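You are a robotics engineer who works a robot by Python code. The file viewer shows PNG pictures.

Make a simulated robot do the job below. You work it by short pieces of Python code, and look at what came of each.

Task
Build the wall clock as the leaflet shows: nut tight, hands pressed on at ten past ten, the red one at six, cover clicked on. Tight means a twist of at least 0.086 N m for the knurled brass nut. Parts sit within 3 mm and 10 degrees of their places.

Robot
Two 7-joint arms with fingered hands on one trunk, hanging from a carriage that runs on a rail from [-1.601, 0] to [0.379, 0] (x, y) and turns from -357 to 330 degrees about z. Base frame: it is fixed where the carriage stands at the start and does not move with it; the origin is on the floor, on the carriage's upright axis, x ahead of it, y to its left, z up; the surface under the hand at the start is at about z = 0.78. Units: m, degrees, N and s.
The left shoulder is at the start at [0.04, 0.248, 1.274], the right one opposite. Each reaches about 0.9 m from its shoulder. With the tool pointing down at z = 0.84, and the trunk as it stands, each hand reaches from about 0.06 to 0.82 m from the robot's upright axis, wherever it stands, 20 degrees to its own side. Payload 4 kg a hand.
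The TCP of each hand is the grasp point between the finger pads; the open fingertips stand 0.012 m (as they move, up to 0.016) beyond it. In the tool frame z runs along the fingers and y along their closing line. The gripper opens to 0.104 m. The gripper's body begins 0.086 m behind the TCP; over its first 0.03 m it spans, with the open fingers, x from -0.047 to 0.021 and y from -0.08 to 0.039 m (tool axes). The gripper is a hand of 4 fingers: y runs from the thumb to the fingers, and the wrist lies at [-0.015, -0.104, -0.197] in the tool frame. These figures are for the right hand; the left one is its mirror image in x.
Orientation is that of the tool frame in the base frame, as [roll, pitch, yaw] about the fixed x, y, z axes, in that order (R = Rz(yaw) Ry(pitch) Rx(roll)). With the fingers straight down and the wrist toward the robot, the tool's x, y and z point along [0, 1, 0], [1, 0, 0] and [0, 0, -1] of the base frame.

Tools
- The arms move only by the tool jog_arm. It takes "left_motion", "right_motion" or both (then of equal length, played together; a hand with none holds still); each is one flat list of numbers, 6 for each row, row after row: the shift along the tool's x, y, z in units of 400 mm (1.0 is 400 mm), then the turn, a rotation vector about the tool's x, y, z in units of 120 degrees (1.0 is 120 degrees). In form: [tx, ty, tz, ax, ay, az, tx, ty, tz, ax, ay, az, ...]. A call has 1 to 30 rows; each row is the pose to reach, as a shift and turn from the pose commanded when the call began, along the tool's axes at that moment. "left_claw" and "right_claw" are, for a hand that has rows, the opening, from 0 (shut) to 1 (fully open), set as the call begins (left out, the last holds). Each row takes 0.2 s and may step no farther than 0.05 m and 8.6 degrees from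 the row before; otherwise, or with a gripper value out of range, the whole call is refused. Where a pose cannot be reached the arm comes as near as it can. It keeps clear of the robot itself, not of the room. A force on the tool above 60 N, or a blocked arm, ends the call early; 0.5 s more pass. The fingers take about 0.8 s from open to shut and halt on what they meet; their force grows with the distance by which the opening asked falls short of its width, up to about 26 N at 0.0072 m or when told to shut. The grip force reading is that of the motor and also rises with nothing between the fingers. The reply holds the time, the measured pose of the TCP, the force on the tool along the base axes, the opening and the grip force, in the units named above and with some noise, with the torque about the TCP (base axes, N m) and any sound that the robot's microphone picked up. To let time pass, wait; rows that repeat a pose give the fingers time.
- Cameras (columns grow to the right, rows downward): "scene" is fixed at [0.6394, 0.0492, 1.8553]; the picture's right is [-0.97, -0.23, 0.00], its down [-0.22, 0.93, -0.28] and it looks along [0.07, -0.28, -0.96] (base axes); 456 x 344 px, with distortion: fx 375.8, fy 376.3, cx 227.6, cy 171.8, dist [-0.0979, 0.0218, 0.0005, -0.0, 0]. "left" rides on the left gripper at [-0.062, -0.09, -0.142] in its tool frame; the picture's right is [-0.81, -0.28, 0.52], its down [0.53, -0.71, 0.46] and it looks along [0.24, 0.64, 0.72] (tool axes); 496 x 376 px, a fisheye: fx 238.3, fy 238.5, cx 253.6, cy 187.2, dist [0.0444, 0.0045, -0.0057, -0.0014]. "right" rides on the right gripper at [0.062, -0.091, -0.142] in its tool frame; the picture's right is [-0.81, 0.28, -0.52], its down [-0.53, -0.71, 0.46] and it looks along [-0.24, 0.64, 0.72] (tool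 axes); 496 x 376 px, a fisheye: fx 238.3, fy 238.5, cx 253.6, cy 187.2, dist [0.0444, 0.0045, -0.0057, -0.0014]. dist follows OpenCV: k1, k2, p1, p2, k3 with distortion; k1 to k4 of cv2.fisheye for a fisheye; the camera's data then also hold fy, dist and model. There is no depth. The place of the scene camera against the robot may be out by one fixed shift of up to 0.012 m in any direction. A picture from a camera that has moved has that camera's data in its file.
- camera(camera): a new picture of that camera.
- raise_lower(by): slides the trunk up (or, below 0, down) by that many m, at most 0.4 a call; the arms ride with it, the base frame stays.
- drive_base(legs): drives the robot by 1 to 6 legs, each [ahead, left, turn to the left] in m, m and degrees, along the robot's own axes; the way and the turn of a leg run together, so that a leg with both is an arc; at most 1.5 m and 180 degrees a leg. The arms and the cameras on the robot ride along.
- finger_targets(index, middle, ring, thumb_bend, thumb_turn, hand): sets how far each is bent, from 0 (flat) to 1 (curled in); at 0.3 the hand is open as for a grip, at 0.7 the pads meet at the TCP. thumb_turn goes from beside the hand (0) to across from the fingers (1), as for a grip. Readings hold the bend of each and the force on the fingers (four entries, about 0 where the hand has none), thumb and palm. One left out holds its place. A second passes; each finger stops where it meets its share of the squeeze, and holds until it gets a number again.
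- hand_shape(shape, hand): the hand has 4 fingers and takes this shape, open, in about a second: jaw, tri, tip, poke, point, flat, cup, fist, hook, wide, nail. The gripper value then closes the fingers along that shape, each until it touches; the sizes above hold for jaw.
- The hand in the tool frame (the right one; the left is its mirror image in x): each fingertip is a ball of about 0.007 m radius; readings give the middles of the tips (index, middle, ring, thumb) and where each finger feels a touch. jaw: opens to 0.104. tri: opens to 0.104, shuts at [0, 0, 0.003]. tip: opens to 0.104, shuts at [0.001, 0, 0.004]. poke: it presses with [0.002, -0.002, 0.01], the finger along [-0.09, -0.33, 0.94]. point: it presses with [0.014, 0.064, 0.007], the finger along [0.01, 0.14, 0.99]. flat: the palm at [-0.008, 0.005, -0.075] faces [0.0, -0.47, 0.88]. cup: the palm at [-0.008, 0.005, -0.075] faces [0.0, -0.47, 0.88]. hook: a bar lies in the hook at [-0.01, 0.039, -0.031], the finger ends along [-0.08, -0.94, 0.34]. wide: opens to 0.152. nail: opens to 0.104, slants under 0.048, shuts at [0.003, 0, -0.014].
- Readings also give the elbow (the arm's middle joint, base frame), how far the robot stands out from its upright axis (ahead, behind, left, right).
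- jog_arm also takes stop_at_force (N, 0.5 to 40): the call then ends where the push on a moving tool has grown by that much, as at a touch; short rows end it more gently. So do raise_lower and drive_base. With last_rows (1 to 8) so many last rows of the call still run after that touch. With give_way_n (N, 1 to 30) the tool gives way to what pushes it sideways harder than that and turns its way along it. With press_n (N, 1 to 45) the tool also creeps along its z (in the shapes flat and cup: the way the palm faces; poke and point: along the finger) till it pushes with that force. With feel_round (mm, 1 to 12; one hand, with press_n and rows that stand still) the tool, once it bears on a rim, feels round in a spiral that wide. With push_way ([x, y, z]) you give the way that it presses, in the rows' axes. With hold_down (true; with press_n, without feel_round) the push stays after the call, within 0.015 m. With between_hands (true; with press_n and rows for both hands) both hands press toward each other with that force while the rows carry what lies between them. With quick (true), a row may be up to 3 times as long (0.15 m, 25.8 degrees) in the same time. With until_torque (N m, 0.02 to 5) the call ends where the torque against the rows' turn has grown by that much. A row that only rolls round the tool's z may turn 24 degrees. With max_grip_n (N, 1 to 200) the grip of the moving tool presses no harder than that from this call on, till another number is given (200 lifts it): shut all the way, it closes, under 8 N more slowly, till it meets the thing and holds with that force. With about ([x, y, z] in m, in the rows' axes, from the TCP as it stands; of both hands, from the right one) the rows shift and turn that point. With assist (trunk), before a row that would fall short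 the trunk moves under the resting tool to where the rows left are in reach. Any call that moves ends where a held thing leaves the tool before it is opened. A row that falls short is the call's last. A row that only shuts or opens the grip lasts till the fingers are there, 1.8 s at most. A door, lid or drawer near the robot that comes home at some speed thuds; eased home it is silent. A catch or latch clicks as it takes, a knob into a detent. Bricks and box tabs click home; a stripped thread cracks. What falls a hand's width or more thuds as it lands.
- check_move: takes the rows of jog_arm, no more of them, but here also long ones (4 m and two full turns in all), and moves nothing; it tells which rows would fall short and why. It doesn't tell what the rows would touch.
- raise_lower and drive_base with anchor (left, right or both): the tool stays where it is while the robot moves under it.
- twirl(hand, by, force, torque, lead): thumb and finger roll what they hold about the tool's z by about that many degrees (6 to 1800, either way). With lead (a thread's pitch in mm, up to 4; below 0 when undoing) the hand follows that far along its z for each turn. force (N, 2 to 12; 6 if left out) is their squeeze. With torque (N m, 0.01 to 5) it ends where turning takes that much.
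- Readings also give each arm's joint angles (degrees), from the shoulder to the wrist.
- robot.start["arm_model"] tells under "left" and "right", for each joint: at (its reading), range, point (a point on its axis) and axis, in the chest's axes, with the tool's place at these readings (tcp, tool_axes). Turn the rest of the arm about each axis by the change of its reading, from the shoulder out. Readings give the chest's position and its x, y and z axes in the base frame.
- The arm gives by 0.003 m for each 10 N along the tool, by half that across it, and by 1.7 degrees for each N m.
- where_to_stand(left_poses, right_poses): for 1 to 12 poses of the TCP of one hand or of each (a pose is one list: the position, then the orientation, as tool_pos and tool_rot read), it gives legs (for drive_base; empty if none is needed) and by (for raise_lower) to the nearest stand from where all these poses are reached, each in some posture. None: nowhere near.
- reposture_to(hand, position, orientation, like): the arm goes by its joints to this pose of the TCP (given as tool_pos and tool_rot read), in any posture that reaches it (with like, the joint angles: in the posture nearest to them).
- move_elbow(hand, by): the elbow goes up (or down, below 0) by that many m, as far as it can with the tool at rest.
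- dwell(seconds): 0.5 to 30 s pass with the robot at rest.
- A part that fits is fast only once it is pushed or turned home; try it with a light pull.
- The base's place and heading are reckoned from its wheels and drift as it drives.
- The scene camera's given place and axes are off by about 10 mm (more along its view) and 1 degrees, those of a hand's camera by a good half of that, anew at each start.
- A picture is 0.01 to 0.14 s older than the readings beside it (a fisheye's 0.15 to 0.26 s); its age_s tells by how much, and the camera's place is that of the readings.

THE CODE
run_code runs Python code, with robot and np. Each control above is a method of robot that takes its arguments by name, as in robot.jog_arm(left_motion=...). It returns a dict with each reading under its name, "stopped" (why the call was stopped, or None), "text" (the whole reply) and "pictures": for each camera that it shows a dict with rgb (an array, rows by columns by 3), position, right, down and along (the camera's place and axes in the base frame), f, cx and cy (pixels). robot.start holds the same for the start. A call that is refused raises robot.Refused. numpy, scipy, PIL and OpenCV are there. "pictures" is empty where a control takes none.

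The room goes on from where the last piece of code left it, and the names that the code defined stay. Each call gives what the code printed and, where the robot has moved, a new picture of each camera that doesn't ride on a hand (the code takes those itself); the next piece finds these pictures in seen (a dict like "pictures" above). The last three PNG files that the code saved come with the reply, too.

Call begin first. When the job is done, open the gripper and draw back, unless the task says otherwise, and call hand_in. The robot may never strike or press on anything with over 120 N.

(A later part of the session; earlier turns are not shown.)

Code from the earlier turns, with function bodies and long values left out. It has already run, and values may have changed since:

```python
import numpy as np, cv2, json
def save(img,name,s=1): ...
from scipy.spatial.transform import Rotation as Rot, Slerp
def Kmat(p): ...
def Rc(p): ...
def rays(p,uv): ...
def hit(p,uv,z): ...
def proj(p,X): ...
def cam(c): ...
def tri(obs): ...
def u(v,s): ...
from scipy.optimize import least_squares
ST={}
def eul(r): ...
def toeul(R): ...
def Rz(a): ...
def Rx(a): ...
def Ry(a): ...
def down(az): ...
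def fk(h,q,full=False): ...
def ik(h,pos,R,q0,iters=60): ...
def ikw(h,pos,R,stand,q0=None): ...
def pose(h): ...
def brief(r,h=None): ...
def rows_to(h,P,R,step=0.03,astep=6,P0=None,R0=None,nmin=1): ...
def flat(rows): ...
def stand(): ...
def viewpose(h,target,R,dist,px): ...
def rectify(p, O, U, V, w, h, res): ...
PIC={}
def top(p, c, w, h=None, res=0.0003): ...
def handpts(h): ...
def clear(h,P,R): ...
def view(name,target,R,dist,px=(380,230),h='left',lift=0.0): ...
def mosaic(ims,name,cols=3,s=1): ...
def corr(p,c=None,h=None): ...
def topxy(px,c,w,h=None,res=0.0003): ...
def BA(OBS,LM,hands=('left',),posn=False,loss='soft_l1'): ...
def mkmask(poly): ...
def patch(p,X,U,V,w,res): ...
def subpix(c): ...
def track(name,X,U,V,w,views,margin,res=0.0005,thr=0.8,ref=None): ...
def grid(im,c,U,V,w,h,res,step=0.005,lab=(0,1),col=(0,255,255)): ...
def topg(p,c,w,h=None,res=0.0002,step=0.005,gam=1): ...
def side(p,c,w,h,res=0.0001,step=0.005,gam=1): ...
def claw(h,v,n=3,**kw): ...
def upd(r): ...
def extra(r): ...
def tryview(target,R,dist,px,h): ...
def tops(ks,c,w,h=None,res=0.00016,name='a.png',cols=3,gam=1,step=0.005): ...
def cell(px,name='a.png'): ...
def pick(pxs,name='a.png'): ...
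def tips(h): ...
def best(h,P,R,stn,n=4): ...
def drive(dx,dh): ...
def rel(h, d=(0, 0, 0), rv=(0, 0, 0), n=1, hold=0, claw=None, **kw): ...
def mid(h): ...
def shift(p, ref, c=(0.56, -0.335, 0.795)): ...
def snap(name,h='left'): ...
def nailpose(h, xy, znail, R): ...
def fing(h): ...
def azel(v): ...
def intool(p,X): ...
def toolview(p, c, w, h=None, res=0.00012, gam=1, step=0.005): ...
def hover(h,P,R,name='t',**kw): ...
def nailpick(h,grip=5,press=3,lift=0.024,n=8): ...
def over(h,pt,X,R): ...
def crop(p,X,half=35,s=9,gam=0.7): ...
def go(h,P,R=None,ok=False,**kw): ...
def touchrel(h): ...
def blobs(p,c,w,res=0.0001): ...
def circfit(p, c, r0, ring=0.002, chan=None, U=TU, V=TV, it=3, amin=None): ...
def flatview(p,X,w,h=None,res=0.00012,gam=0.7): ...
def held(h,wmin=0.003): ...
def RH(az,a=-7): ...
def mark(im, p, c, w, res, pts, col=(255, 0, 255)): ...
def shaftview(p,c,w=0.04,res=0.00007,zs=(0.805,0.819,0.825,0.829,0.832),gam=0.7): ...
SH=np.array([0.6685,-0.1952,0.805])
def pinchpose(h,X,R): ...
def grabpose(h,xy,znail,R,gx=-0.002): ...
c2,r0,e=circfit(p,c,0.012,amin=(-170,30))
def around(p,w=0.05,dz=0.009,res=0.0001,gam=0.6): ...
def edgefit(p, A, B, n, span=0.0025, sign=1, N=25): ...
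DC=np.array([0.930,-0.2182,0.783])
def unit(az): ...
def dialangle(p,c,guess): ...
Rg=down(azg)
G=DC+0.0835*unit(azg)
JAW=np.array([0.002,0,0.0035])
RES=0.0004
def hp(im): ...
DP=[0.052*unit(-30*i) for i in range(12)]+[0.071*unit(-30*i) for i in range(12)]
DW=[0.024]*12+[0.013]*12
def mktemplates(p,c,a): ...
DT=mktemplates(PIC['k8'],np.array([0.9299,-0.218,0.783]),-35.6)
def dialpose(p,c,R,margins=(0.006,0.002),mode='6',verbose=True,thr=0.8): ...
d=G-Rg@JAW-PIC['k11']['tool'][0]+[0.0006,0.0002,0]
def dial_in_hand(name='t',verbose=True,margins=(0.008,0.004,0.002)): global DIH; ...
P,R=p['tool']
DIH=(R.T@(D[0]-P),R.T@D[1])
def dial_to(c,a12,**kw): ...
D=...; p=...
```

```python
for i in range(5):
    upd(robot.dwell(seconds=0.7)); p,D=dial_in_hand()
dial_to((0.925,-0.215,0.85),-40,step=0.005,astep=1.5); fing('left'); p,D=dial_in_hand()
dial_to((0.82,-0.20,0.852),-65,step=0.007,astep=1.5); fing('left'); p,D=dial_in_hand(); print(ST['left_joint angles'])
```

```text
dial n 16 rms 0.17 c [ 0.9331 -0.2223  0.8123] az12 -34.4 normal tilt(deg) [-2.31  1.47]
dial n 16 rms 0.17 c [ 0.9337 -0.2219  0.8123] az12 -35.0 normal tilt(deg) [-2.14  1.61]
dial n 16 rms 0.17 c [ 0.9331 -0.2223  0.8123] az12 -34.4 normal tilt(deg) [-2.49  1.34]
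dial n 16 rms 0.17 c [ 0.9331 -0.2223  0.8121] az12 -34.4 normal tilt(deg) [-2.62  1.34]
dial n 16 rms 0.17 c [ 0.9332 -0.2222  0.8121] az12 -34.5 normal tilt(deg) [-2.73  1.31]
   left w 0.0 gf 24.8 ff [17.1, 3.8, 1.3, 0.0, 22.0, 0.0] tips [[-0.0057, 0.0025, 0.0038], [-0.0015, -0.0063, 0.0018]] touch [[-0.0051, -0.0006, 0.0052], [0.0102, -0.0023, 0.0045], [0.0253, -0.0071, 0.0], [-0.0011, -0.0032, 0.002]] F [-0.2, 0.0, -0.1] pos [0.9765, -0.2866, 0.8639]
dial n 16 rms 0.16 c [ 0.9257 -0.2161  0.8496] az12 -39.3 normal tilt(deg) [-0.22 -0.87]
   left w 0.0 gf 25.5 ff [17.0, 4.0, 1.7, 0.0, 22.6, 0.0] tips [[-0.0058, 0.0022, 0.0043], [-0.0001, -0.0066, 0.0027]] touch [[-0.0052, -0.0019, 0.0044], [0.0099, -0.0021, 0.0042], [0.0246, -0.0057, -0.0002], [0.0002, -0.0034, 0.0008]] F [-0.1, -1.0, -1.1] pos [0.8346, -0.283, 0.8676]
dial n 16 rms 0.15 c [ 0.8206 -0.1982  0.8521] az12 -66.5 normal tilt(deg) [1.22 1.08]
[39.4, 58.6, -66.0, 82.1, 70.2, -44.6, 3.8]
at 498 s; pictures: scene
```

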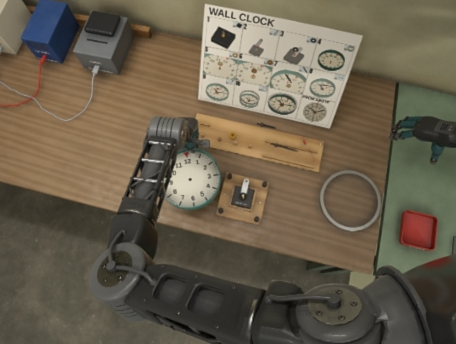

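```python
dial_to((SH[0],SH[1],0.852),-90,step=0.007,astep=1.5); upd(robot.dwell(seconds=1)); fing('left'); p,D=dial_in_hand(); print(ST['left_joint angles'])
dial_to((SH[0],SH[1],0.841),-90,step=0.003,astep=1); upd(robot.dwell(seconds=1)); p,D=dial_in_hand(); a=shaftview(p,D[0],0.03,0.000065)
ims=[a]
if np.linalg.norm((D[0]-SH)[:2])<0.0025:
    dial_to((SH[0],SH[1],0.833),-90,step=0.002,astep=1); upd(robot.dwell(seconds=1)); p,D=dial_in_hand(); fing('left'); ims.append(shaftview(p,D[0],0.03,0.000065))
mosaic(ims,'a.png',3); save(p['rgb'],'b.png',2)
```

```text
left w 0.0 gf 24.2 ff [16.1, 3.2, 1.9, 0.1, 21.0, 0.0] tips [[-0.0052, 0.0027, 0.0035], [0.0001, -0.0063, 0.0009]] touch [[-0.0048, -0.0012, 0.0052], [0.0099, -0.002, 0.0051], [0.0237, -0.0059, -0.0001], [0.0002, -0.005, 0.0004]] F [0.13, -0.02, -0.93] pos [0.6464, -0.2784, 0.8652]
dial n 16 rms 0.11 c [ 0.6654 -0.1945  0.8501] az12 -88.0 normal tilt(deg) [-1.55  0.77]
[37.6, 53.9, -72.8, 103.7, 52.7, -51.3, 10.6]
dial n 16 rms 0.11 c [ 0.6708 -0.1946  0.8409] az12 -91.1 normal tilt(deg) [0.04 0.1 ]
dial n 16 rms 0.16 c [ 0.6674 -0.1946  0.8321] az12 -90.4 normal tilt(deg) [ 0.39 -0.16]
   left w 0.0 gf 24.8 ff [15.4, 3.1, 2.3, 0.1, 21.3, 0.1] tips [[-0.0059, 0.0021, 0.0042], [0.0001, -0.0063, 0.0009]] touch [[-0.0058, -0.002, 0.0054], [0.0097, -0.0024, 0.0039], [0.0245, -0.0064, 0.0013], [-0.0002, -0.0048, 0.0]] F [0.15, 0.18, -1.27] pos [0.645, -0.279, 0.8458]
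at 509 s; pictures: scene, a.png, b.png
```

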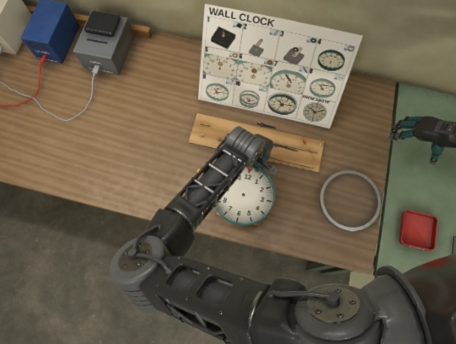

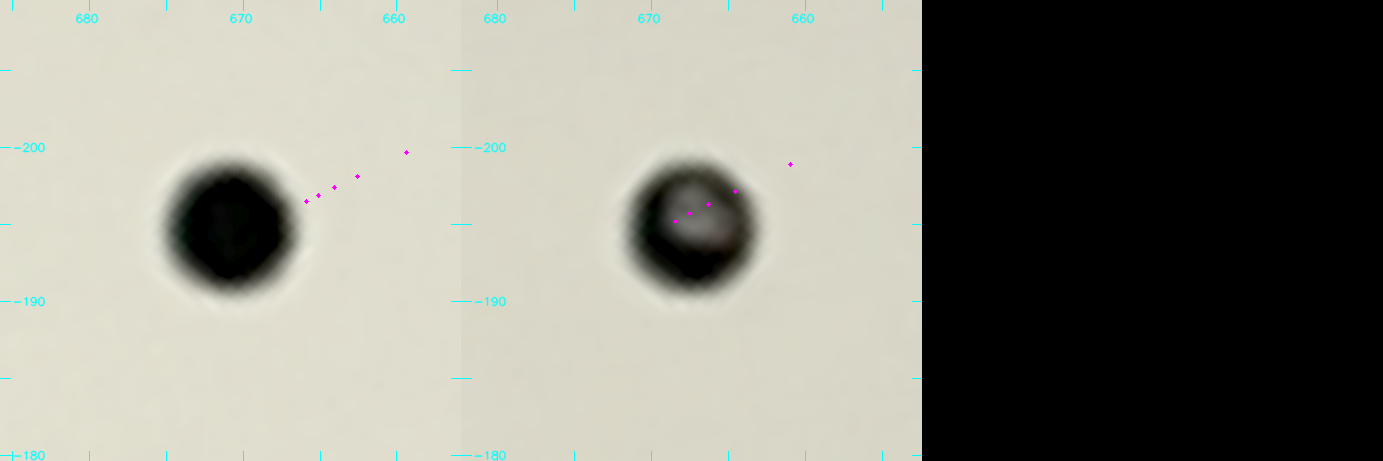

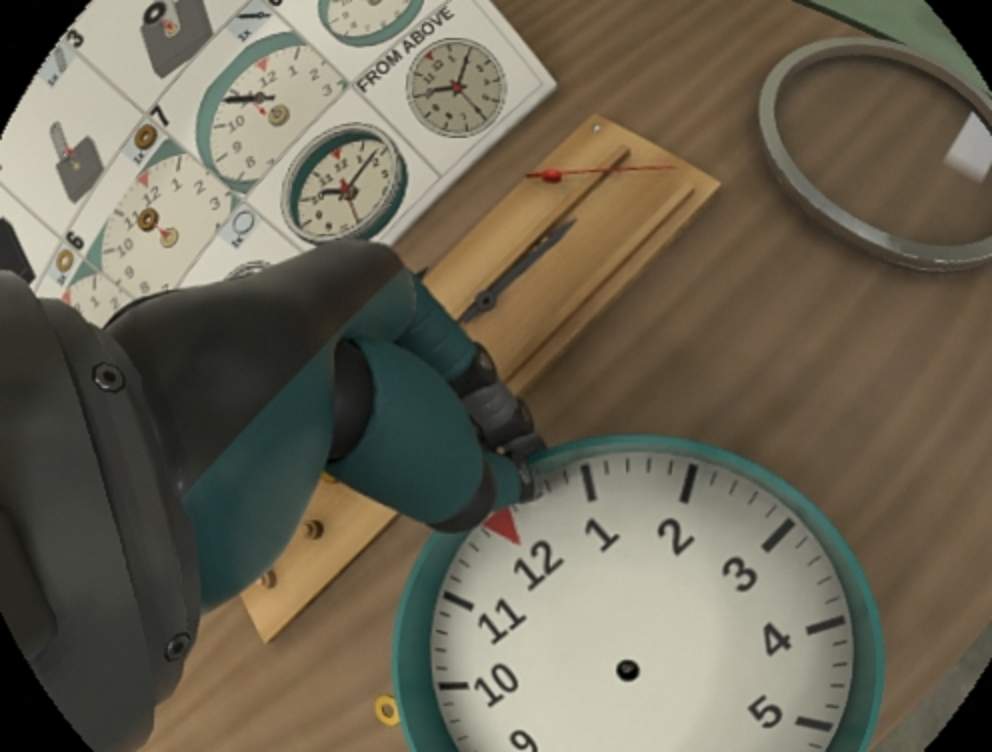

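```python
ims=[]
for d in [(0.0006,-0.0009,-0.004),(0,0,-0.003),(0,0,-0.003)]:
    r=rel('left',d,n=4,hold=4); p,D=dial_in_hand(); print(r['left_mean force'],DIH[0]); ims.append(shaftview(p,D[0],0.03,0.000065))
mosaic(ims,'a.png',3)
```

```text
dial n 16 rms 0.16 c [ 0.6681 -0.1958  0.828 ] az12 -90.4 normal tilt(deg) [ 0.49 -0.04]
[0.15, 0.05, -1.35] [ 0.0011 -0.0788  0.0392]
dial n 16 rms 0.16 c [ 0.6685 -0.1974  0.8249] az12 -90.4 normal tilt(deg) [ 0.47 -0.01]
[0.09, -0.25, -1.15] [ 0.0011 -0.0788  0.0392]
dial n 16 rms 0.16 c [ 0.6685 -0.1965  0.8231] az12 -90.4 normal tilt(deg) [ 0.48 -0.45]
[0.12, 0.17, -0.86] [ 0.0009 -0.079   0.0387]
at 514 s; pictures: scene, a.png
```

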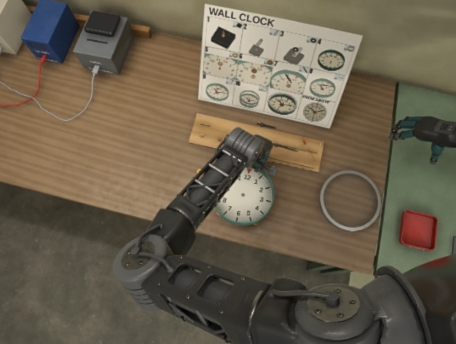

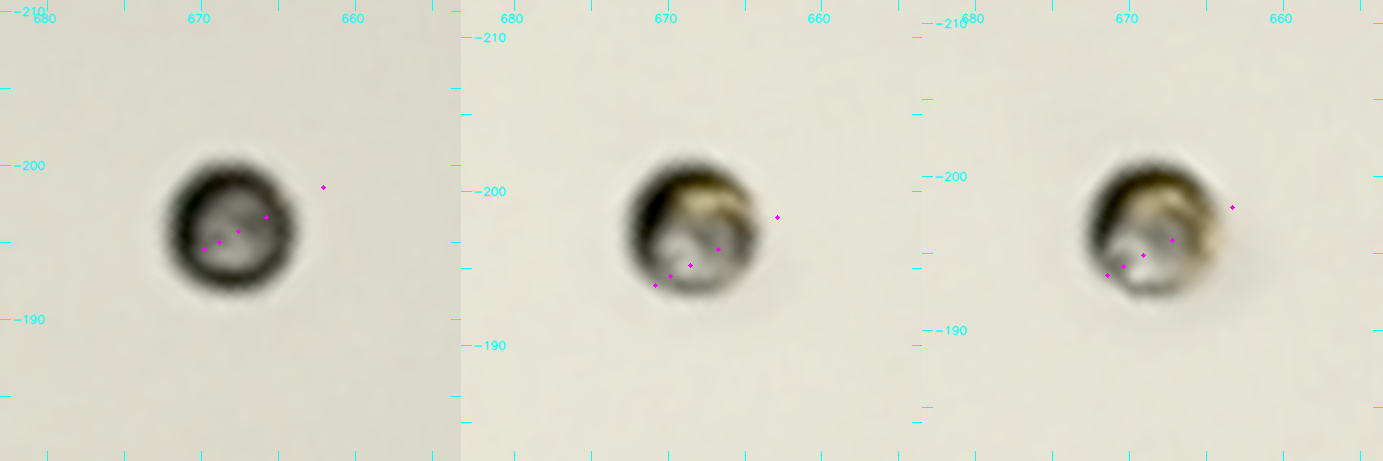

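```python
ims=[]
for d in [(0,0.001,0.0003),(0,0,-0.002),(0,0,-0.003)]:
    r=rel('left',d,n=4,hold=4); p,D=dial_in_hand(); print(r['left_mean force'],DIH[0]); ims.append(shaftview(p,D[0],0.03,0.000065))
mosaic(ims,'a.png',3)
```

```text
dial n 16 rms 0.15 c [ 0.6687 -0.1947  0.8236] az12 -90.6 normal tilt(deg) [ 0.9  -0.48]
[0.28, -0.06, -0.9] [ 0.001  -0.0792  0.0388]
dial n 16 rms 0.16 c [ 0.6687 -0.195   0.82  ] az12 -90.9 normal tilt(deg) [ 1.02 -0.28]
[0.12, 0.02, -0.92] [ 0.0015 -0.0789  0.0391]
dial n 16 rms 0.16 c [ 0.6685 -0.1952  0.8177] az12 -90.8 normal tilt(deg) [ 1.06 -0.22]
[0.17, -0.01, -1.33] [ 0.0015 -0.0789  0.0392]
at 519 s; pictures: scene, a.png
```

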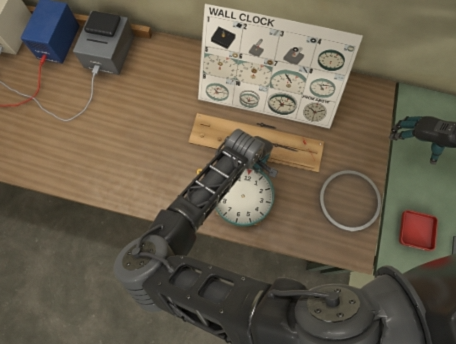

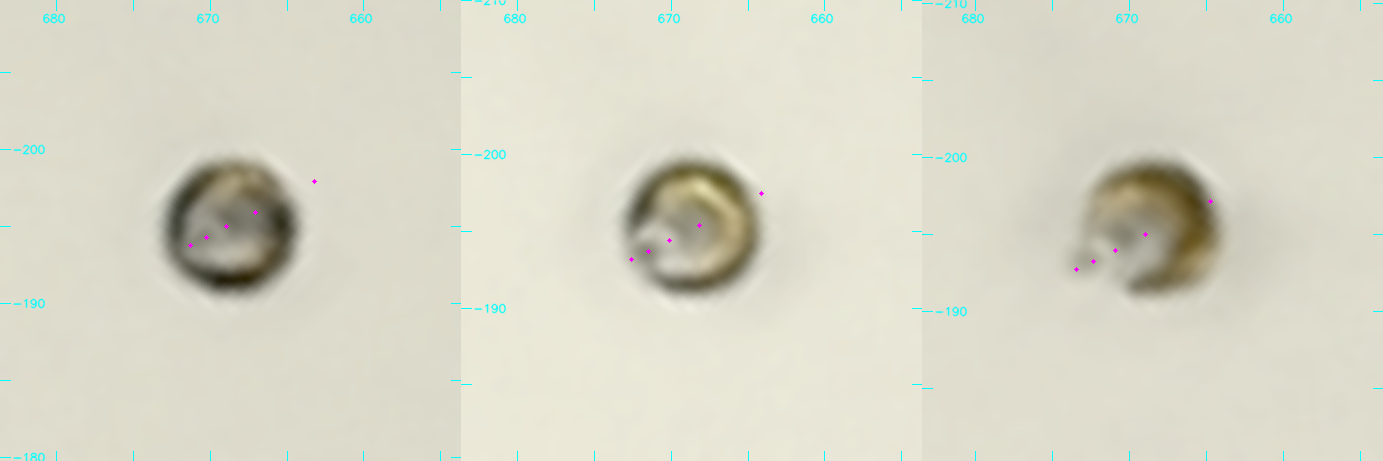

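```python
r=rel('left',(0,0,-0.009),n=12,stop_at_force=2.5); r=upd(robot.dwell(seconds=0.5)); fing('left'); p,D=dial_in_hand()
r=claw('left',0.0,4,max_grip_n=6); p,D=dial_in_hand()
r=claw('left',0.16,6); fing('left'); p=snap('t'); D=dialpose(p,*D)
r=rel('left',(0,0,0.06),n=8)
view('m1',(SH[0],SH[1],0.812),down(-100),0.25,(370,220)); D=dialpose(PIC['m1'],*D)
view('m2',(SH[0],SH[1],0.812),down(-40),0.25,(370,220)); D=dialpose(PIC['m2'],*D)
tops(['m1','m2'],D[0],0.19,res=0.0003,cols=2,step=0.01)
```

```text
>> [t=522.4] stopped in row 12 (left hand): the force on the tool changed by as much as was asked; the commanded pose now lies on the row's line, as far along as the tool got
   left w 0.0 gf 25.1 ff [16.3, 3.4, 1.4, 0.0, 20.6, 0.0] tips [[-0.0053, 0.0018, 0.0043], [-0.0001, -0.0056, 0.0018]] touch [[-0.0051, -0.0014, 0.005], [0.0092, -0.0023, 0.0048], [0.0254, -0.0064, -0.0001], [-0.0004, -0.0036, 0.002]] F [0.03, -0.35, 0.79] pos [0.646, -0.2789, 0.8254]
dial n 15 rms 0.17 c [ 0.6691 -0.1951  0.8151] az12 -90.0 normal tilt(deg) [-0.2  -2.91]
dial n 15 rms 0.17 c [ 0.6702 -0.1951  0.8139] az12 -91.3 normal tilt(deg) [-0.19 -1.76]
   left w 0.0179 gf 0.1 ff [0.0, 0.1, 0.0, 0.0, 0.0, 0.1] tips [[-0.0058, 0.0158, 0.0039], [0.0004, -0.0156, 0.0032]] touch None F [-0.14, 0.01, 0.39] pos [0.6462, -0.2795, 0.8251]
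dial n 15 rms 0.10 c [ 0.6697 -0.195   0.8123] az12 -90.5 normal tilt(deg) [-0.02  0.13]
m1 [ 0.7514 -0.2135  0.9027] (0.101, 0.194) 0.0 33
dial n 24 rms 0.16 c [ 0.67   -0.1943  0.8121] az12 -90.5 normal tilt(deg) [-0.41 -0.43]
m2 [ 0.7258 -0.1325  0.9027] (0.101, 0.284) 0.0 13
dial n 24 rms 0.14 c [ 0.6708 -0.1945  0.8131] az12 -90.4 normal tilt(deg) [-0.62 -0.51]
at 533 s; pictures: scene, a.png
```

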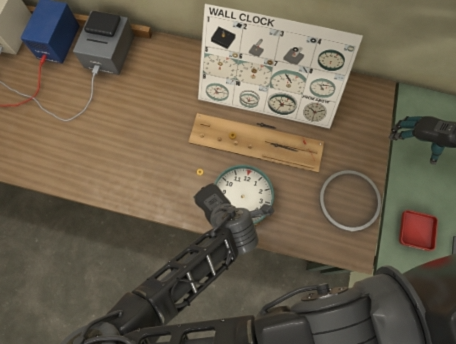

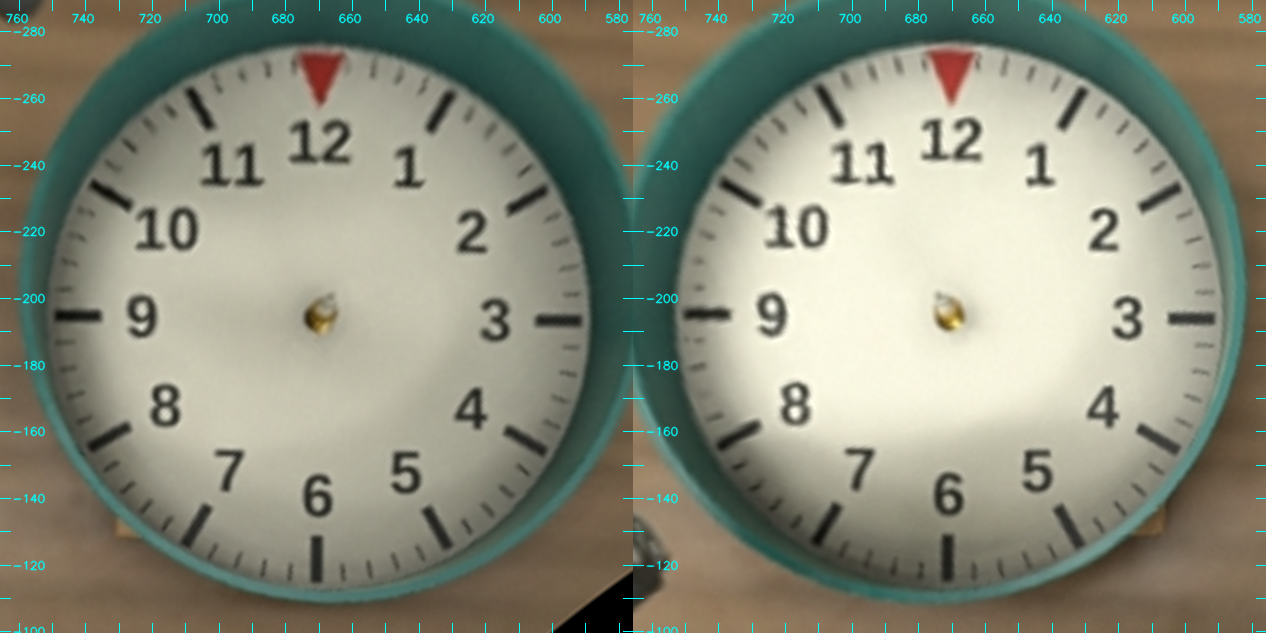

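```python
DIAL=(np.array([0.670,-0.1947,0.8124]),Rz(-90.5))
r=upd(robot.hand_shape(shape='nail',hand='left'))
Rg=RH(-90)
WB=np.array([0.8105,-0.243,0.781])
go('left',(0.84,-0.235,0.89),Rg,claw=0.28,quiet=True)
p=hover('left',(0.85,-0.235,0.81),Rg,'w1'); print(ST['left_joint angles'])
c,r0,e=circfit(p,WB,0.0093); print(c,r0,e); print(circfit(p,c,0.0043))
save(topg(p,c,0.05,res=0.0001),'a.png')
assert np.linalg.norm(c-WB)<0.003
go('left',grabpose('left',c,0.81,Rg),Rg,quiet=True)
p=hover('left',grabpose('left',c,0.786,Rg),Rg)
c2,r0,e=circfit(p,c,0.0093,amin=(-170,30)); print(c2,r0,e)
d=grabpose('left',c2,0.7815,Rg,gx=-0.001)-p['tool'][0]; print(d)
rel('left',d,n=3)
p=nailpick('left',grip=4,lift=0.008)
mosaic([around(PIC['shut'],dz=0.008),around(p,dz=0.008)],'b.png',2); print(p['tool'][0])
```

```text
[26.6, 62.3, -63.7, 75.4, 109.2, -23.0, -44.8]
[ 0.8098 -0.246   0.781 ] 0.008939405758014928 0.16517209089056914
(array([ 0.8097, -0.2465,  0.781 ]), np.float64(0.0044414021716948785), 0.11064317569849089)
Traceback (most recent call last):
  File "code76", line 10, in <module>
    assert np.linalg.norm(c-WB)<0.003
           ^^^^^^^^^^^^^^^^^^^^^^^^^^
AssertionError
at 538 s; pictures: scene, a.png
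```

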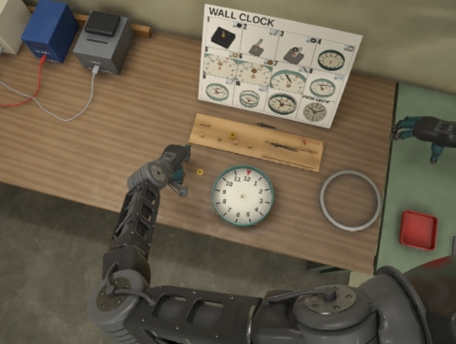

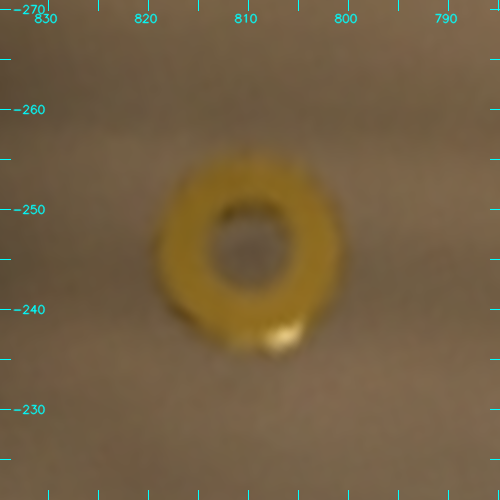

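```python
go('left',grabpose('left',c,0.81,Rg),Rg,quiet=True)
p=hover('left',grabpose('left',c,0.786,Rg),Rg)
c2,r0,e=circfit(p,c,0.009,amin=(-170,30)); print(c2,r0,e)
d=grabpose('left',c2,0.7815,Rg,gx=-0.001)-p['tool'][0]; print(d)
rel('left',d,n=3)
p=nailpick('left',grip=4,lift=0.008)
mosaic([around(PIC['shut'],dz=0.008),around(p,dz=0.008)],'b.png',2); print(p['tool'][0])
```

```text
[ 0.8111 -0.2445  0.781 ] 0.009622592549393832 0.14548373248909896
[-0.0006  0.0003 -0.0045]
   left w 0.0301 gf 0.0 ff [0.9, 0.0, 0.1, 0.0, 3.7, 0.1] tips [[-0.0022, 0.0214, -0.014], [-0.0014, -0.0214, -0.015]] touch [[-0.0029, 0.0209, -0.0065], None, None, [0.0022, -0.0229, -0.0081]] F [-0.16, 0.33, 1.78] pos [0.8117, -0.2452, 0.7725]
   left w 0.013 gf 4.2 ff [7.4, 0.0, 0.1, 0.0, 6.9, 0.0] tips [[-0.0029, 0.0103, -0.013], [-0.0029, -0.0187, -0.0153]] touch [[-0.002, 0.0062, -0.007], None, None, [-0.0029, -0.0138, -0.008]] F [-0.2, -0.07, 3.49] pos [0.8116, -0.2449, 0.7729]
   left w 0.0127 gf 4.1 ff [4.3, 0.0, 0.0, 0.0, 4.4, 0.0] tips [[-0.0045, 0.0105, -0.013], [-0.0029, -0.0187, -0.0153]] touch [[-0.0009, 0.0051, -0.0072], None, None, [-0.0034, -0.0145, -0.0079]] F [-0.1, 0.41, 0.28] pos [0.8094, -0.2453, 0.7785]
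[ 0.81   -0.2453  0.7788]
at 545 s; pictures: scene, b.png
```

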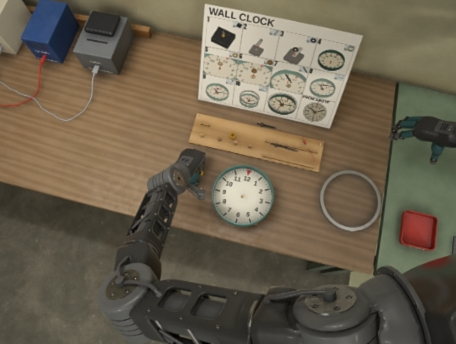

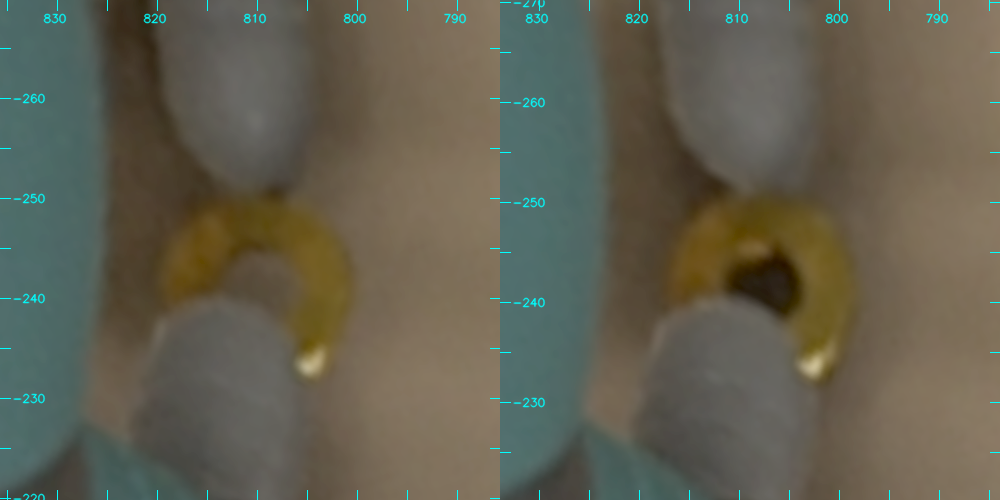

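```python
p=PIC['lifted']; P=p['tool'][0]
c,r0,e=circfit(p,(0.8075,-0.241,P[2]+0.008),0.0093,amin=(-200,40)); off=c-P; print(c,r0,e,off)
def dialc(p,verbose=False):
    D=dialpose(p,DIAL[0],DIAL[1],margins=(0.004,0.002),mode='4',verbose=verbose); return D
def relpos(p,off):
    # held point relative to the dial's centre (x,y) and height over its face
    D=dialc(p); return p['tool'][0]+off-D[0],D
def shaftview(p,c,w=0.04,res=0.00007,zs=(0.0,0.008,0.013,0.017,0.020),gam=0.7,D=None):
    D=D or dialc(p)
    im=topg(p,c,w,res=res,gam=gam); return mark(im,p,c,w,res,[D[0]+[0,0,z] for z in zs])
go('left',(0.812,-0.24,0.845),Rg,step=0.006,quiet=True); held('left',0.008)
go('left',DIAL[0]+[0,0,0.041]-off,Rg,step=0.006,quiet=True); held('left',0.008); print(ST['left_joint angles'])
p=hover('left',DIAL[0]+[0,0,0.027]-off,Rg,step=0.004); fing('left'); e,D=relpos(p,off); print(e,D[0])
ims=[shaftview(p,p['tool'][0]+off,0.03,0.000065,D=D)]
r=rel('left',(-e[0],-e[1],0.018-e[2]),n=5,hold=3); fing('left'); p=snap('t'); e,D=relpos(p,off); print(e,D[0])
ims.append(shaftview(p,p['tool'][0]+off,0.03,0.000065,D=D))
mosaic(ims,'a.png',3)
```

```text
[ 0.8077 -0.2417  0.7868] 0.009463506369646605 0.13098215346605405 [-0.0023  0.0035  0.008 ]
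[11.6, 70.3, -61.0, 111.8, 30.0, -21.4, 36.6]
   left w 0.0127 gf 3.8 ff [4.3, 0.0, 0.1, 0.1, 4.1, 0.0] tips [[-0.0045, 0.0105, -0.013], [-0.0029, -0.0187, -0.0153]] touch [[-0.0015, 0.0054, -0.0074], None, None, [-0.004, -0.0137, -0.0066]] F [-0.08, -0.27, 0.38] pos [0.6713, -0.1959, 0.8322]
[-0.0002  0.0017  0.0279] [ 0.6692 -0.1943  0.8126]
   left w 0.0127 gf 4.2 ff [4.3, 0.1, 0.0, 0.0, 4.2, 0.0] tips [[-0.0045, 0.0105, -0.013], [-0.0029, -0.0187, -0.0153]] touch [[-0.0002, 0.0043, -0.007], None, None, [-0.0041, -0.0142, -0.0073]] F [0.04, 0.25, 0.03] pos [0.6717, -0.1988, 0.8249]
[ 0.0005 -0.001   0.0195] [ 0.6691 -0.1951  0.8133]
at 556 s; pictures: scene, a.png
```

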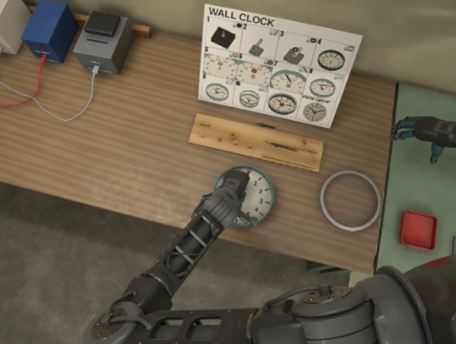

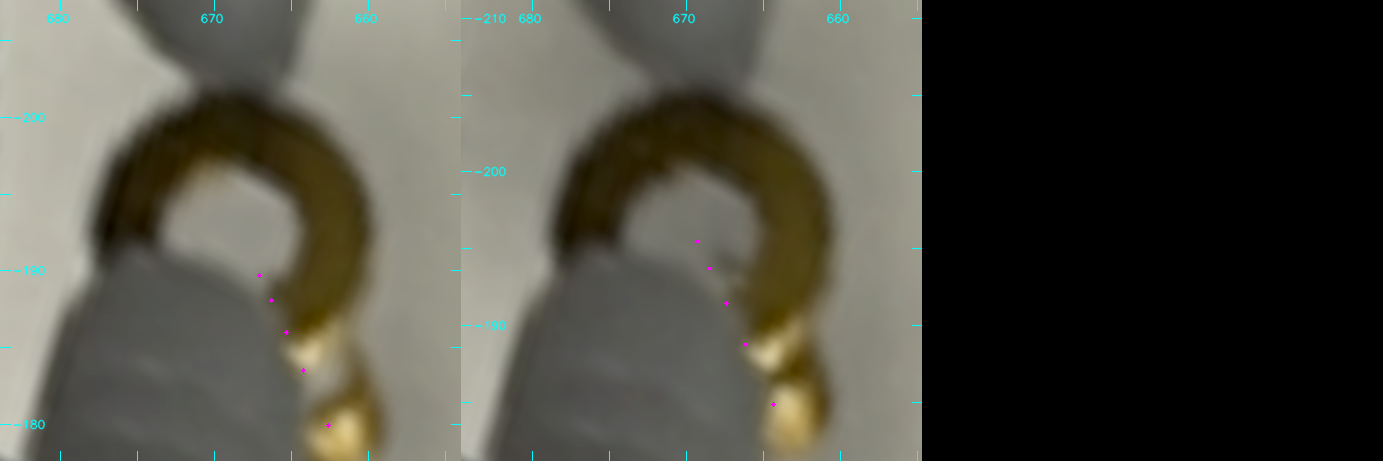

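```python
SOFF=np.array([-0.0008,0,0])
def dialc(p,verbose=False):
    D=dialpose(p,DIAL[0],DIAL[1],margins=(0.004,0.002),mode='4',verbose=verbose); return D[0]+SOFF,D[1]
def servo(h,off,z,tol=0.0004,tries=5,gain=0.8):
    for i in range(tries):
        p=snap('t',h); e,D=relpos(p,off); print('   e',(e*1000).round(2))
        if np.hypot(*e[:2])<tol and abs(e[2]-z)<0.001: break
        r=rel(h,(-gain*e[0],-gain*e[1],z-e[2]),n=3,hold=2)
        if r['stopped']: raise RuntimeError(r['stopped'])
    else:
        p=snap('t',h); e,D=relpos(p,off); print('   e',(e*1000).round(2))
    return p,e,D
p,e,D=servo('left',off,0.0115); ims=[shaftview(p,p['tool'][0]+off,0.03,0.000065,D=D)]
for dz in [-0.003,-0.003]:
    r=rel('left',(0,0,dz),n=4,hold=3); fing('left'); p=snap('t'); e,D=relpos(p,off); print(e); ims.append(shaftview(p,p['tool'][0]+off,0.03,0.000065,D=D))
    if r['stopped']: break
mosaic(ims,'a.png',3)
```

```text
e [ 1.3  -1.03 19.46]
   e [ 0.54  0.25 10.74]
   e [-0.69 -0.21 12.15]
   e [ 0.97  0.24 11.41]
   e [-1.05 -0.28 11.46]
   e [ 0.41  0.1  11.37]
   left w 0.0127 gf 4.5 ff [4.4, 0.1, 0.0, 0.0, 4.1, 0.1] tips [[-0.0045, 0.0105, -0.013], [-0.0029, -0.0187, -0.0153]] touch [[-0.0003, 0.0041, -0.0073], None, None, [-0.0039, -0.0139, -0.0073]] F [-0.05, -0.01, -0.17] pos [0.6712, -0.199, 0.8115]
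[ 0.0003 -0.0002  0.008 ]
   left w 0.0127 gf 4.0 ff [4.3, 0.0, 0.0, 0.1, 4.2, 0.1] tips [[-0.0045, 0.0105, -0.013], [-0.0029, -0.0187, -0.0153]] touch [[-0.0013, 0.0053, -0.0064], None, None, [-0.0044, -0.014, -0.0073]] F [-0.07, -0.22, -0.47] pos [0.6709, -0.1992, 0.8098]
[ 0.0003 -0.0002  0.0051]
at 565 s; pictures: scene, a.png
```

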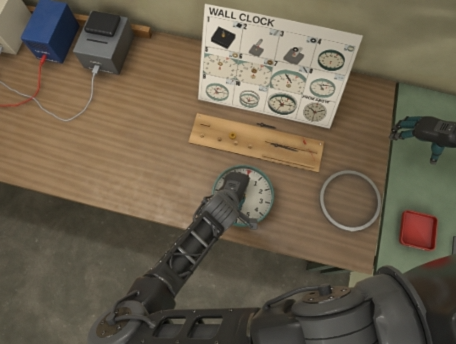

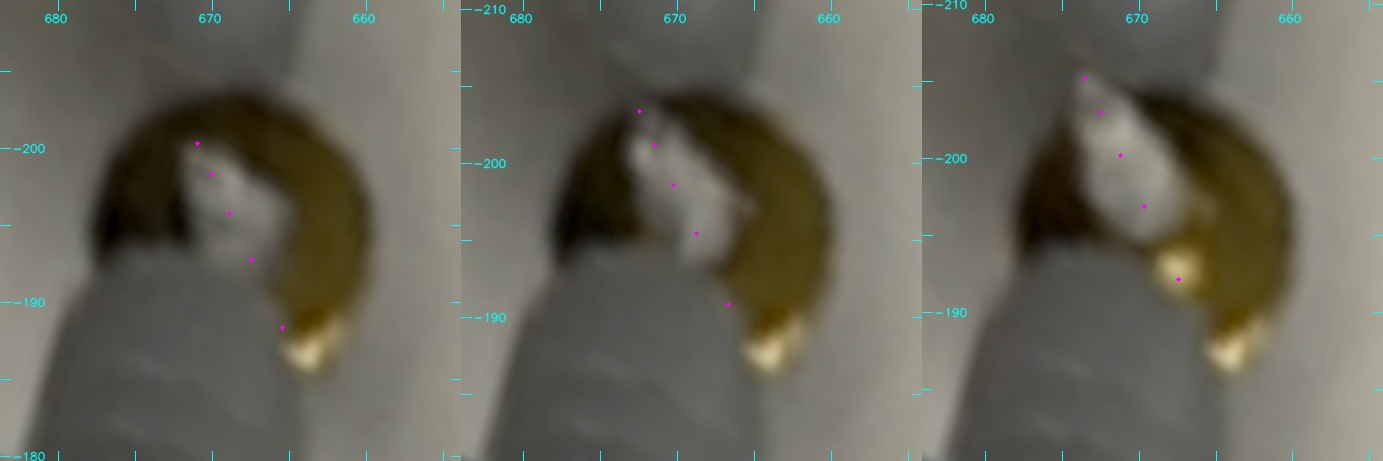

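```python
r=rel('left',(0,0,-0.008),n=10,stop_at_force=2.0); fing('left'); p=snap('t'); print(relpos(p,off)[0])
r=rel('left',(0,0,0.001),n=2,hold=3,claw=0.28); fing('left')
r=rel('left',(0,0,0.05),n=6)
view('m3',DIAL[0],down(-100),0.21,(370,220)); D=dialc(PIC['m3'],True)
a=topg(PIC['m3'],D[0],0.05,res=0.0001)
NUT=np.array([0.7425,-0.3765,0.793])
go('left',(0.80,-0.30,0.88),down(-80),quiet=True)
view('m4',NUT,down(-60),0.20,(380,230)); view('m5',NUT,down(-110),0.21,(320,190))
mosaic([a]+[topg(PIC[k],NUT,0.07,res=0.00014) for k in ['m4','m5'] if k in PIC],'a.png',3)
mosaic([side(PIC[k],NUT,0.06,0.04,res=0.00012) for k in ['h1','k1','touch']],'b.png',3)
```

```text
>> [t=567.1] stopped in row 8 (left hand): the force on the tool changed by as much as was asked; the commanded pose now lies on the row's line, as far along as the tool got
   left w 0.0101 gf 3.8 ff [8.4, 0.1, 0.0, 0.0, 3.6, 0.0] tips [[-0.0042, 0.0072, -0.0136], [-0.0014, -0.0176, -0.0162]] touch [[-0.0024, 0.0048, -0.0066], None, None, [-0.0038, -0.0129, -0.0077]] F [0.9, 0.2, 1.1] pos [0.6718, -0.1992, 0.8049]
[ 0.0016 -0.0005  0.0011]
   left w 0.0299 gf 0.0 ff [0.1, 0.0, 0.0, 0.1, 0.1, 0.1] tips [[-0.0023, 0.0223, -0.0137], [-0.0022, -0.0223, -0.0148]] touch None F [-0.24, -0.19, 0.11] pos [0.6717, -0.199, 0.8049]
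m3 [ 0.7469 -0.2259  0.8658] (0.064, 0.163) 0.0 39
dial n 24 rms 0.20 c [ 0.6688 -0.1952  0.8128] az12 -95.5 normal tilt(deg) [0. 0.]
m4 [ 0.8301 -0.3622  0.8403] (0.038, 0.044) 0.0 64
m5 [ 0.8047 -0.3749  0.8274] (0.025, 0.014) 0.0 60
skip
at 575 s; pictures: scene, a.png, b.png
```

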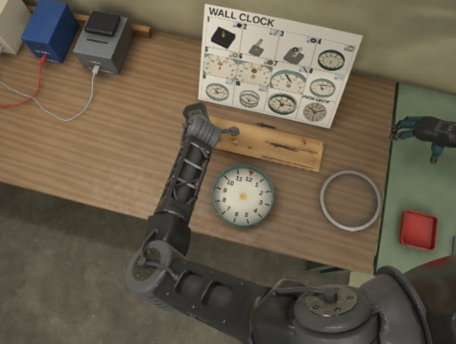

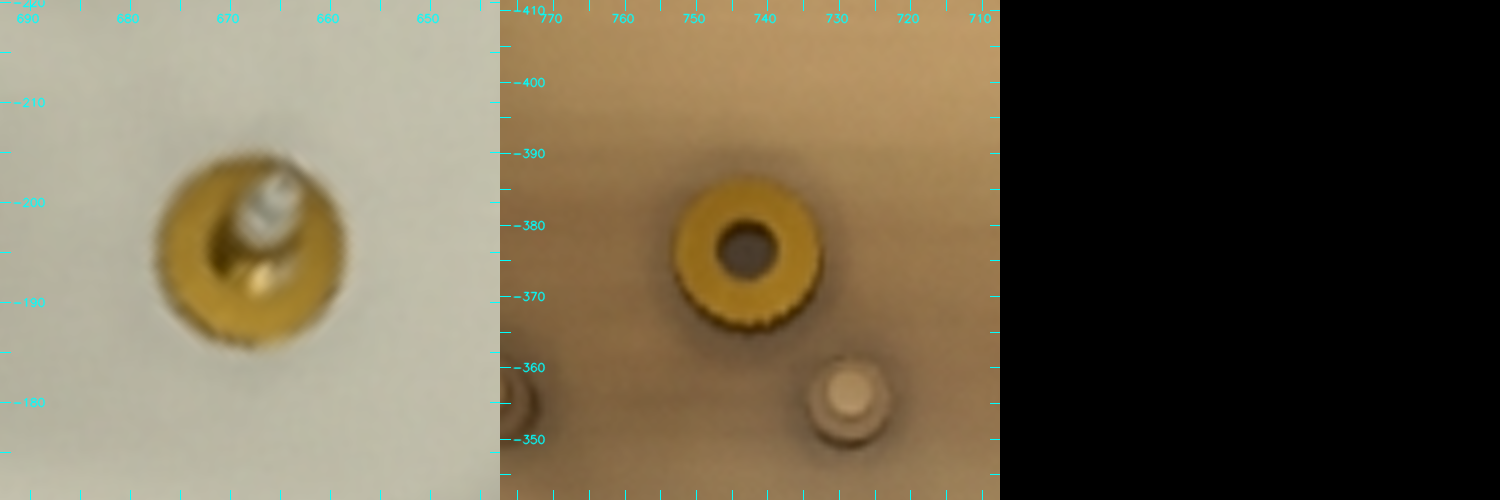

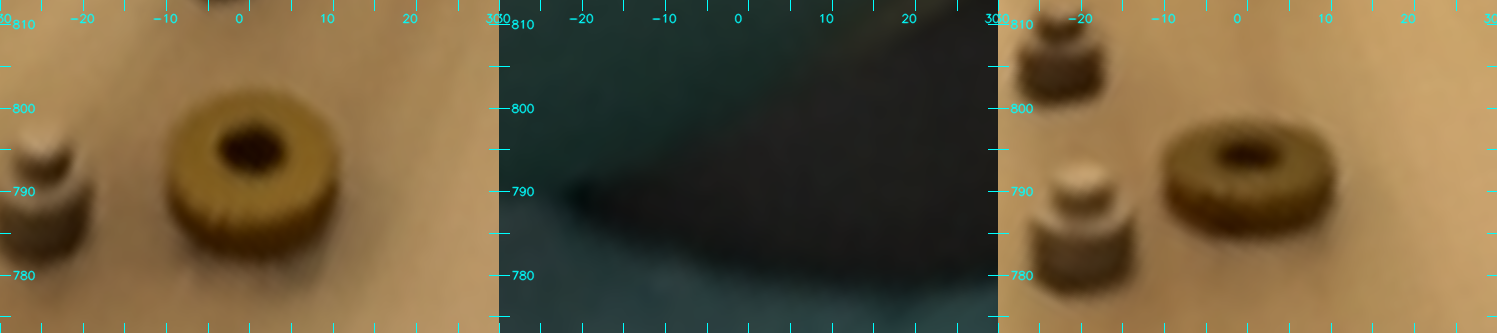

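```python
p=PIC['m4']; NUT=np.array([0.7427,-0.3765,0.794]); c,r0,e=circfit(p,NUT,0.0042); print(c,r0,e)
Rg=down(-105)@Ry(-3)
go('left',grabpose('left',c,0.83,Rg,-0.003),Rg,quiet=True,claw=0.29)
p=hover('left',grabpose('left',c,0.80,Rg,-0.003),Rg); print(ST['left_joint angles'],clear('left',*p['tool']))
c2,r0,e=circfit(p,c,0.0105,amin=(-170,-10)); print(c2,r0,e)
a=topg(p,c,0.05,res=0.0001,gam=0.7)
d=grabpose('left',c,0.7895,Rg,gx=-0.003)-p['tool'][0]; print(d)
r=rel('left',d,n=8,stop_at_force=2.5); fing('left')
p=nailpick('left',grip=5,press=2,lift=0.016)
mosaic([a,around(PIC['shut'],dz=0.0135),around(p,dz=0.0135)],'b.png',3); print(PIC['shut']['tool'][0],p['tool'][0])
```

```text
[ 0.7428 -0.3761  0.794 ] 0.004211763259160191 0.11504426714213051
[38.6, 40.6, -70.1, 64.5, 88.9, -28.1, -37.5] (-0.012, -0.005)
[ 0.7416 -0.3768  0.794 ] 0.009914307606483723 0.34271552790897214
[ 0.0012 -0.001  -0.0098]
   left w 0.0307 gf 0.1 ff [0.3, 0.1, 0.0, 0.1, 0.0, 0.0] tips [[-0.0023, 0.0223, -0.0137], [-0.0014, -0.0228, -0.0145]] touch [[-0.0057, 0.019, -0.007], None, None, None] F [0.3, 0.0, -0.2] pos [0.7462, -0.3789, 0.7809]
   left w 0.0308 gf 0.0 ff [3.0, 0.0, 0.0, 0.1, 0.0, 0.1] tips [[-0.0023, 0.0223, -0.0137], [-0.0014, -0.0228, -0.0145]] touch [[-0.0054, 0.0178, -0.0072], None, None, None] F [-0.24, -0.1, 1.98] pos [0.7462, -0.3794, 0.7806]
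   left w 0.0161 gf 2.9 ff [3.3, 0.0, 0.0, 0.1, 3.7, 0.0] tips [[-0.0032, 0.0142, -0.0134], [-0.0024, -0.0167, -0.0153]] touch [[-0.0046, 0.0095, -0.0106], None, None, [-0.0035, -0.0114, -0.0112]] F [0.16, 0.06, 2.11] pos [0.7467, -0.3787, 0.7807]
   left w 0.0132 gf 3.1 ff [4.1, 0.0, 0.0, 0.1, 3.9, 0.0] tips [[-0.0033, 0.0137, -0.0131], [-0.0031, -0.0161, -0.015]] touch [[-0.0059, 0.0099, -0.0067], None, None, [-0.0073, -0.0105, -0.0088]] F [-0.01, -0.32, -0.11] pos [0.7467, -0.3787, 0.7968]
[ 0.7467 -0.3788  0.7808] [ 0.7477 -0.3783  0.797 ]
at 585 s; pictures: scene, b.png
```

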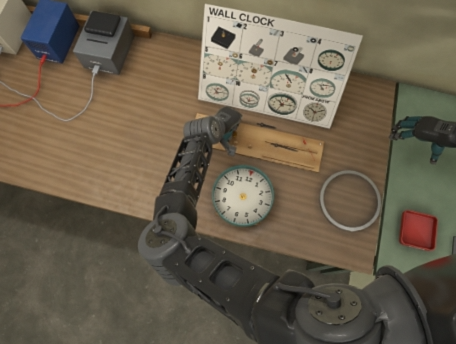

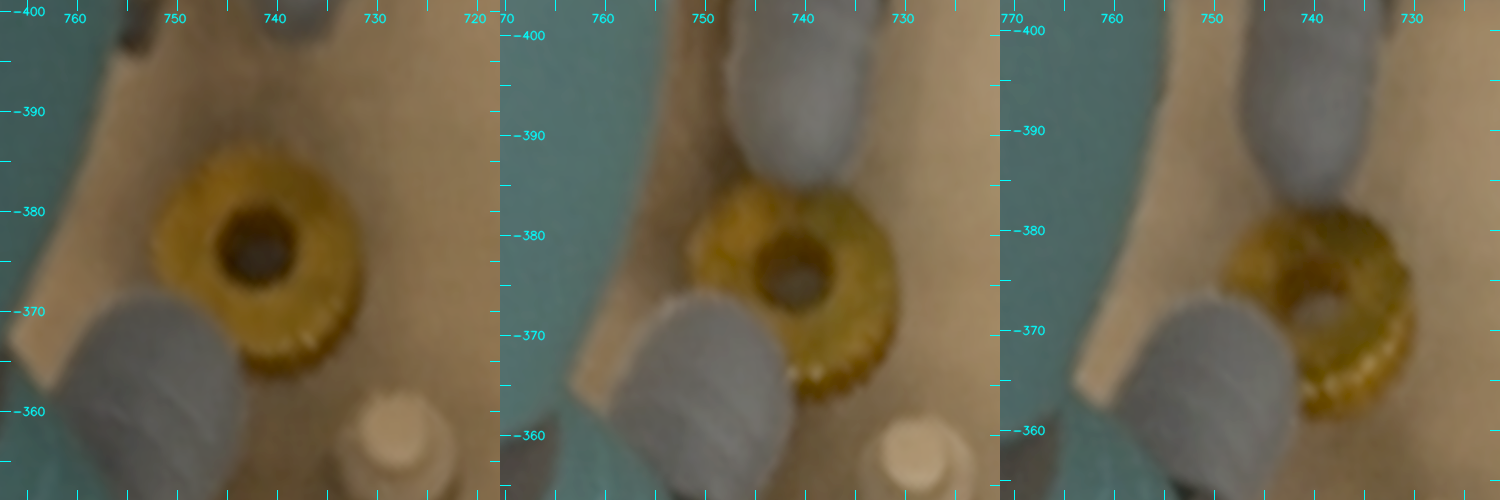

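```python
r=rel('left',(0,0,-0.010),n=4)
r=rel('left',(0,0,-0.008),n=10,stop_at_force=1.5); fing('left')
r=claw('left',0.29,5)
r=rel('left',(0,0,0.012),n=3)
Rg=RH(-105)
p=hover('left',grabpose('left',(0.748,-0.376),0.80,Rg,-0.001),Rg)
c,r0,e=circfit(p,(0.7415,-0.375,0.793),0.0042,ring=0.003); print(c,r0,e)
save(topg(p,c,0.05,res=0.0001,gam=0.7),'a.png')
```

```text
>> [t=587.8] stopped in row 5 (left hand): the force on the tool changed by as much as was asked; the commanded pose now lies on the row's line, as far along as the tool got
   left w 0.0132 gf 2.7 ff [4.7, 0.0, 0.1, 0.0, 4.6, 0.1] tips [[-0.0033, 0.0137, -0.0131], [-0.0031, -0.0161, -0.015]] touch [[-0.0062, 0.0088, -0.0063], None, None, [-0.0067, -0.0112, -0.0081]] F [-0.2, -0.2, 0.7] pos [0.7467, -0.3794, 0.7839]
[ 0.7406 -0.3776  0.793 ] 0.004165240560897173 0.11510860639537772
at 592 s; pictures: scene, a.png
```

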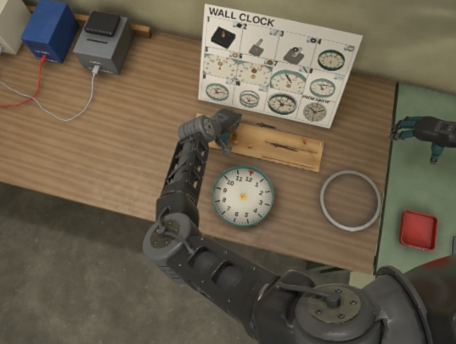

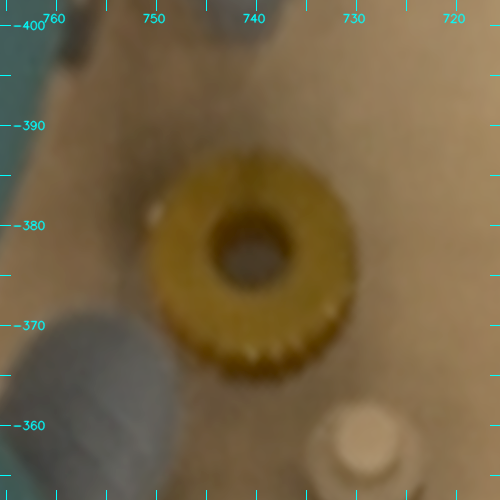

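```python
def centre_on(h,c,r0,R,znail,gx,amin=None,tol=0.0005,ring=0.002,tries=4):
    for i in range(tries):
        p=snap('t',h); c,rr,e=circfit(p,c,r0,ring=ring,amin=amin)
        d=grabpose(h,c,znail,R,gx)-p['tool'][0]; print('   c',c,'r %.4f e %.2f'%(rr,e),'d',(d*1000).round(1))
        if np.hypot(*d[:2])<tol and abs(d[2])<0.0015: break
        g=1 if np.hypot(*d[:2])>0.002 else 0.6
        r=rel(h,d*[g,g,1],n=3,hold=2)
    return c,p,d
c,p,d=centre_on('left',c,0.0042,Rg,0.797,-0.0022)
r=rel('left',(0,0,-0.0075+d[2]),n=8,stop_at_force=2.5); fing('left')
p=nailpick('left',grip=4,press=2,lift=0.016)
upd(robot.dwell(seconds=3)); fing('left'); q=snap('lifted2')
mosaic([around(PIC['shut'],dz=0.0125),around(p,dz=0.0105),around(q,dz=0.0105)],'b.png',3); print(PIC['shut']['tool'][0],p['tool'][0])
```

```text
c [ 0.7405 -0.3775  0.793 ] r 0.0042 e 0.11 d [-6.2 -2.5 -2.9]
   c [ 0.7378 -0.3778  0.793 ] r 0.0042 e 0.14 d [-1.2  0.8  0.4]
   c [ 0.7391 -0.3774  0.793 ] r 0.0041 e 0.15 d [-0.2  1.3  0.4]
   c [ 0.7396 -0.3781  0.793 ] r 0.0041 e 0.14 d [ 0.3 -0.6 -0.8]
   left w 0.0309 gf 0.0 ff [0.0, 0.0, 0.1, 0.1, 0.1, 0.0] tips [[-0.0017, 0.0222, -0.0132], [-0.0014, -0.0231, -0.0149]] touch None F [-0.7, 0.4, 0.2] pos [0.7388, -0.3778, 0.7817]
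   left w 0.0311 gf 0.0 ff [0.2, 0.1, 0.1, 0.0, 2.6, 0.0] tips [[-0.0017, 0.0222, -0.0132], [-0.0014, -0.0231, -0.0149]] touch [None, None, None, [0.002, -0.0258, -0.008]] F [-0.42, 0.53, 2.3] pos [0.7404, -0.3774, 0.781]
   left w 0.0148 gf 3.4 ff [5.4, 0.1, 0.1, 0.0, 6.4, 0.0] tips [[-0.0031, 0.0144, -0.0136], [-0.0033, -0.0171, -0.0153]] touch [[-0.0022, 0.0099, -0.0097], None, None, [-0.0033, -0.0111, -0.0112]] F [-0.06, 0.66, 2.52] pos [0.7416, -0.3786, 0.7802]
   left w 0.0147 gf 4.2 ff [3.5, 0.0, 0.0, 0.0, 3.8, 0.0] tips [[-0.0031, 0.0144, -0.0136], [-0.004, -0.0164, -0.0153]] touch [[-0.0015, 0.009, -0.009], None, None, [-0.0029, -0.0118, -0.0084]] F [-0.36, 0.26, 0.32] pos [0.7395, -0.3774, 0.797]
   left w 0.0162 gf 3.6 ff [3.0, 0.0, 0.0, 0.0, 3.0, 0.0] tips [[-0.003, 0.0134, -0.0139], [-0.002, -0.0174, -0.0152]] touch [[-0.0019, 0.0076, -0.009], None, None, [-0.0042, -0.0115, -0.0077]] F [-0.05, -0.06, -0.08] pos [0.7396, -0.3775, 0.797]
[ 0.7419 -0.379   0.7804] [ 0.7407 -0.3782  0.7975]
at 605 s; pictures: scene, b.png
```

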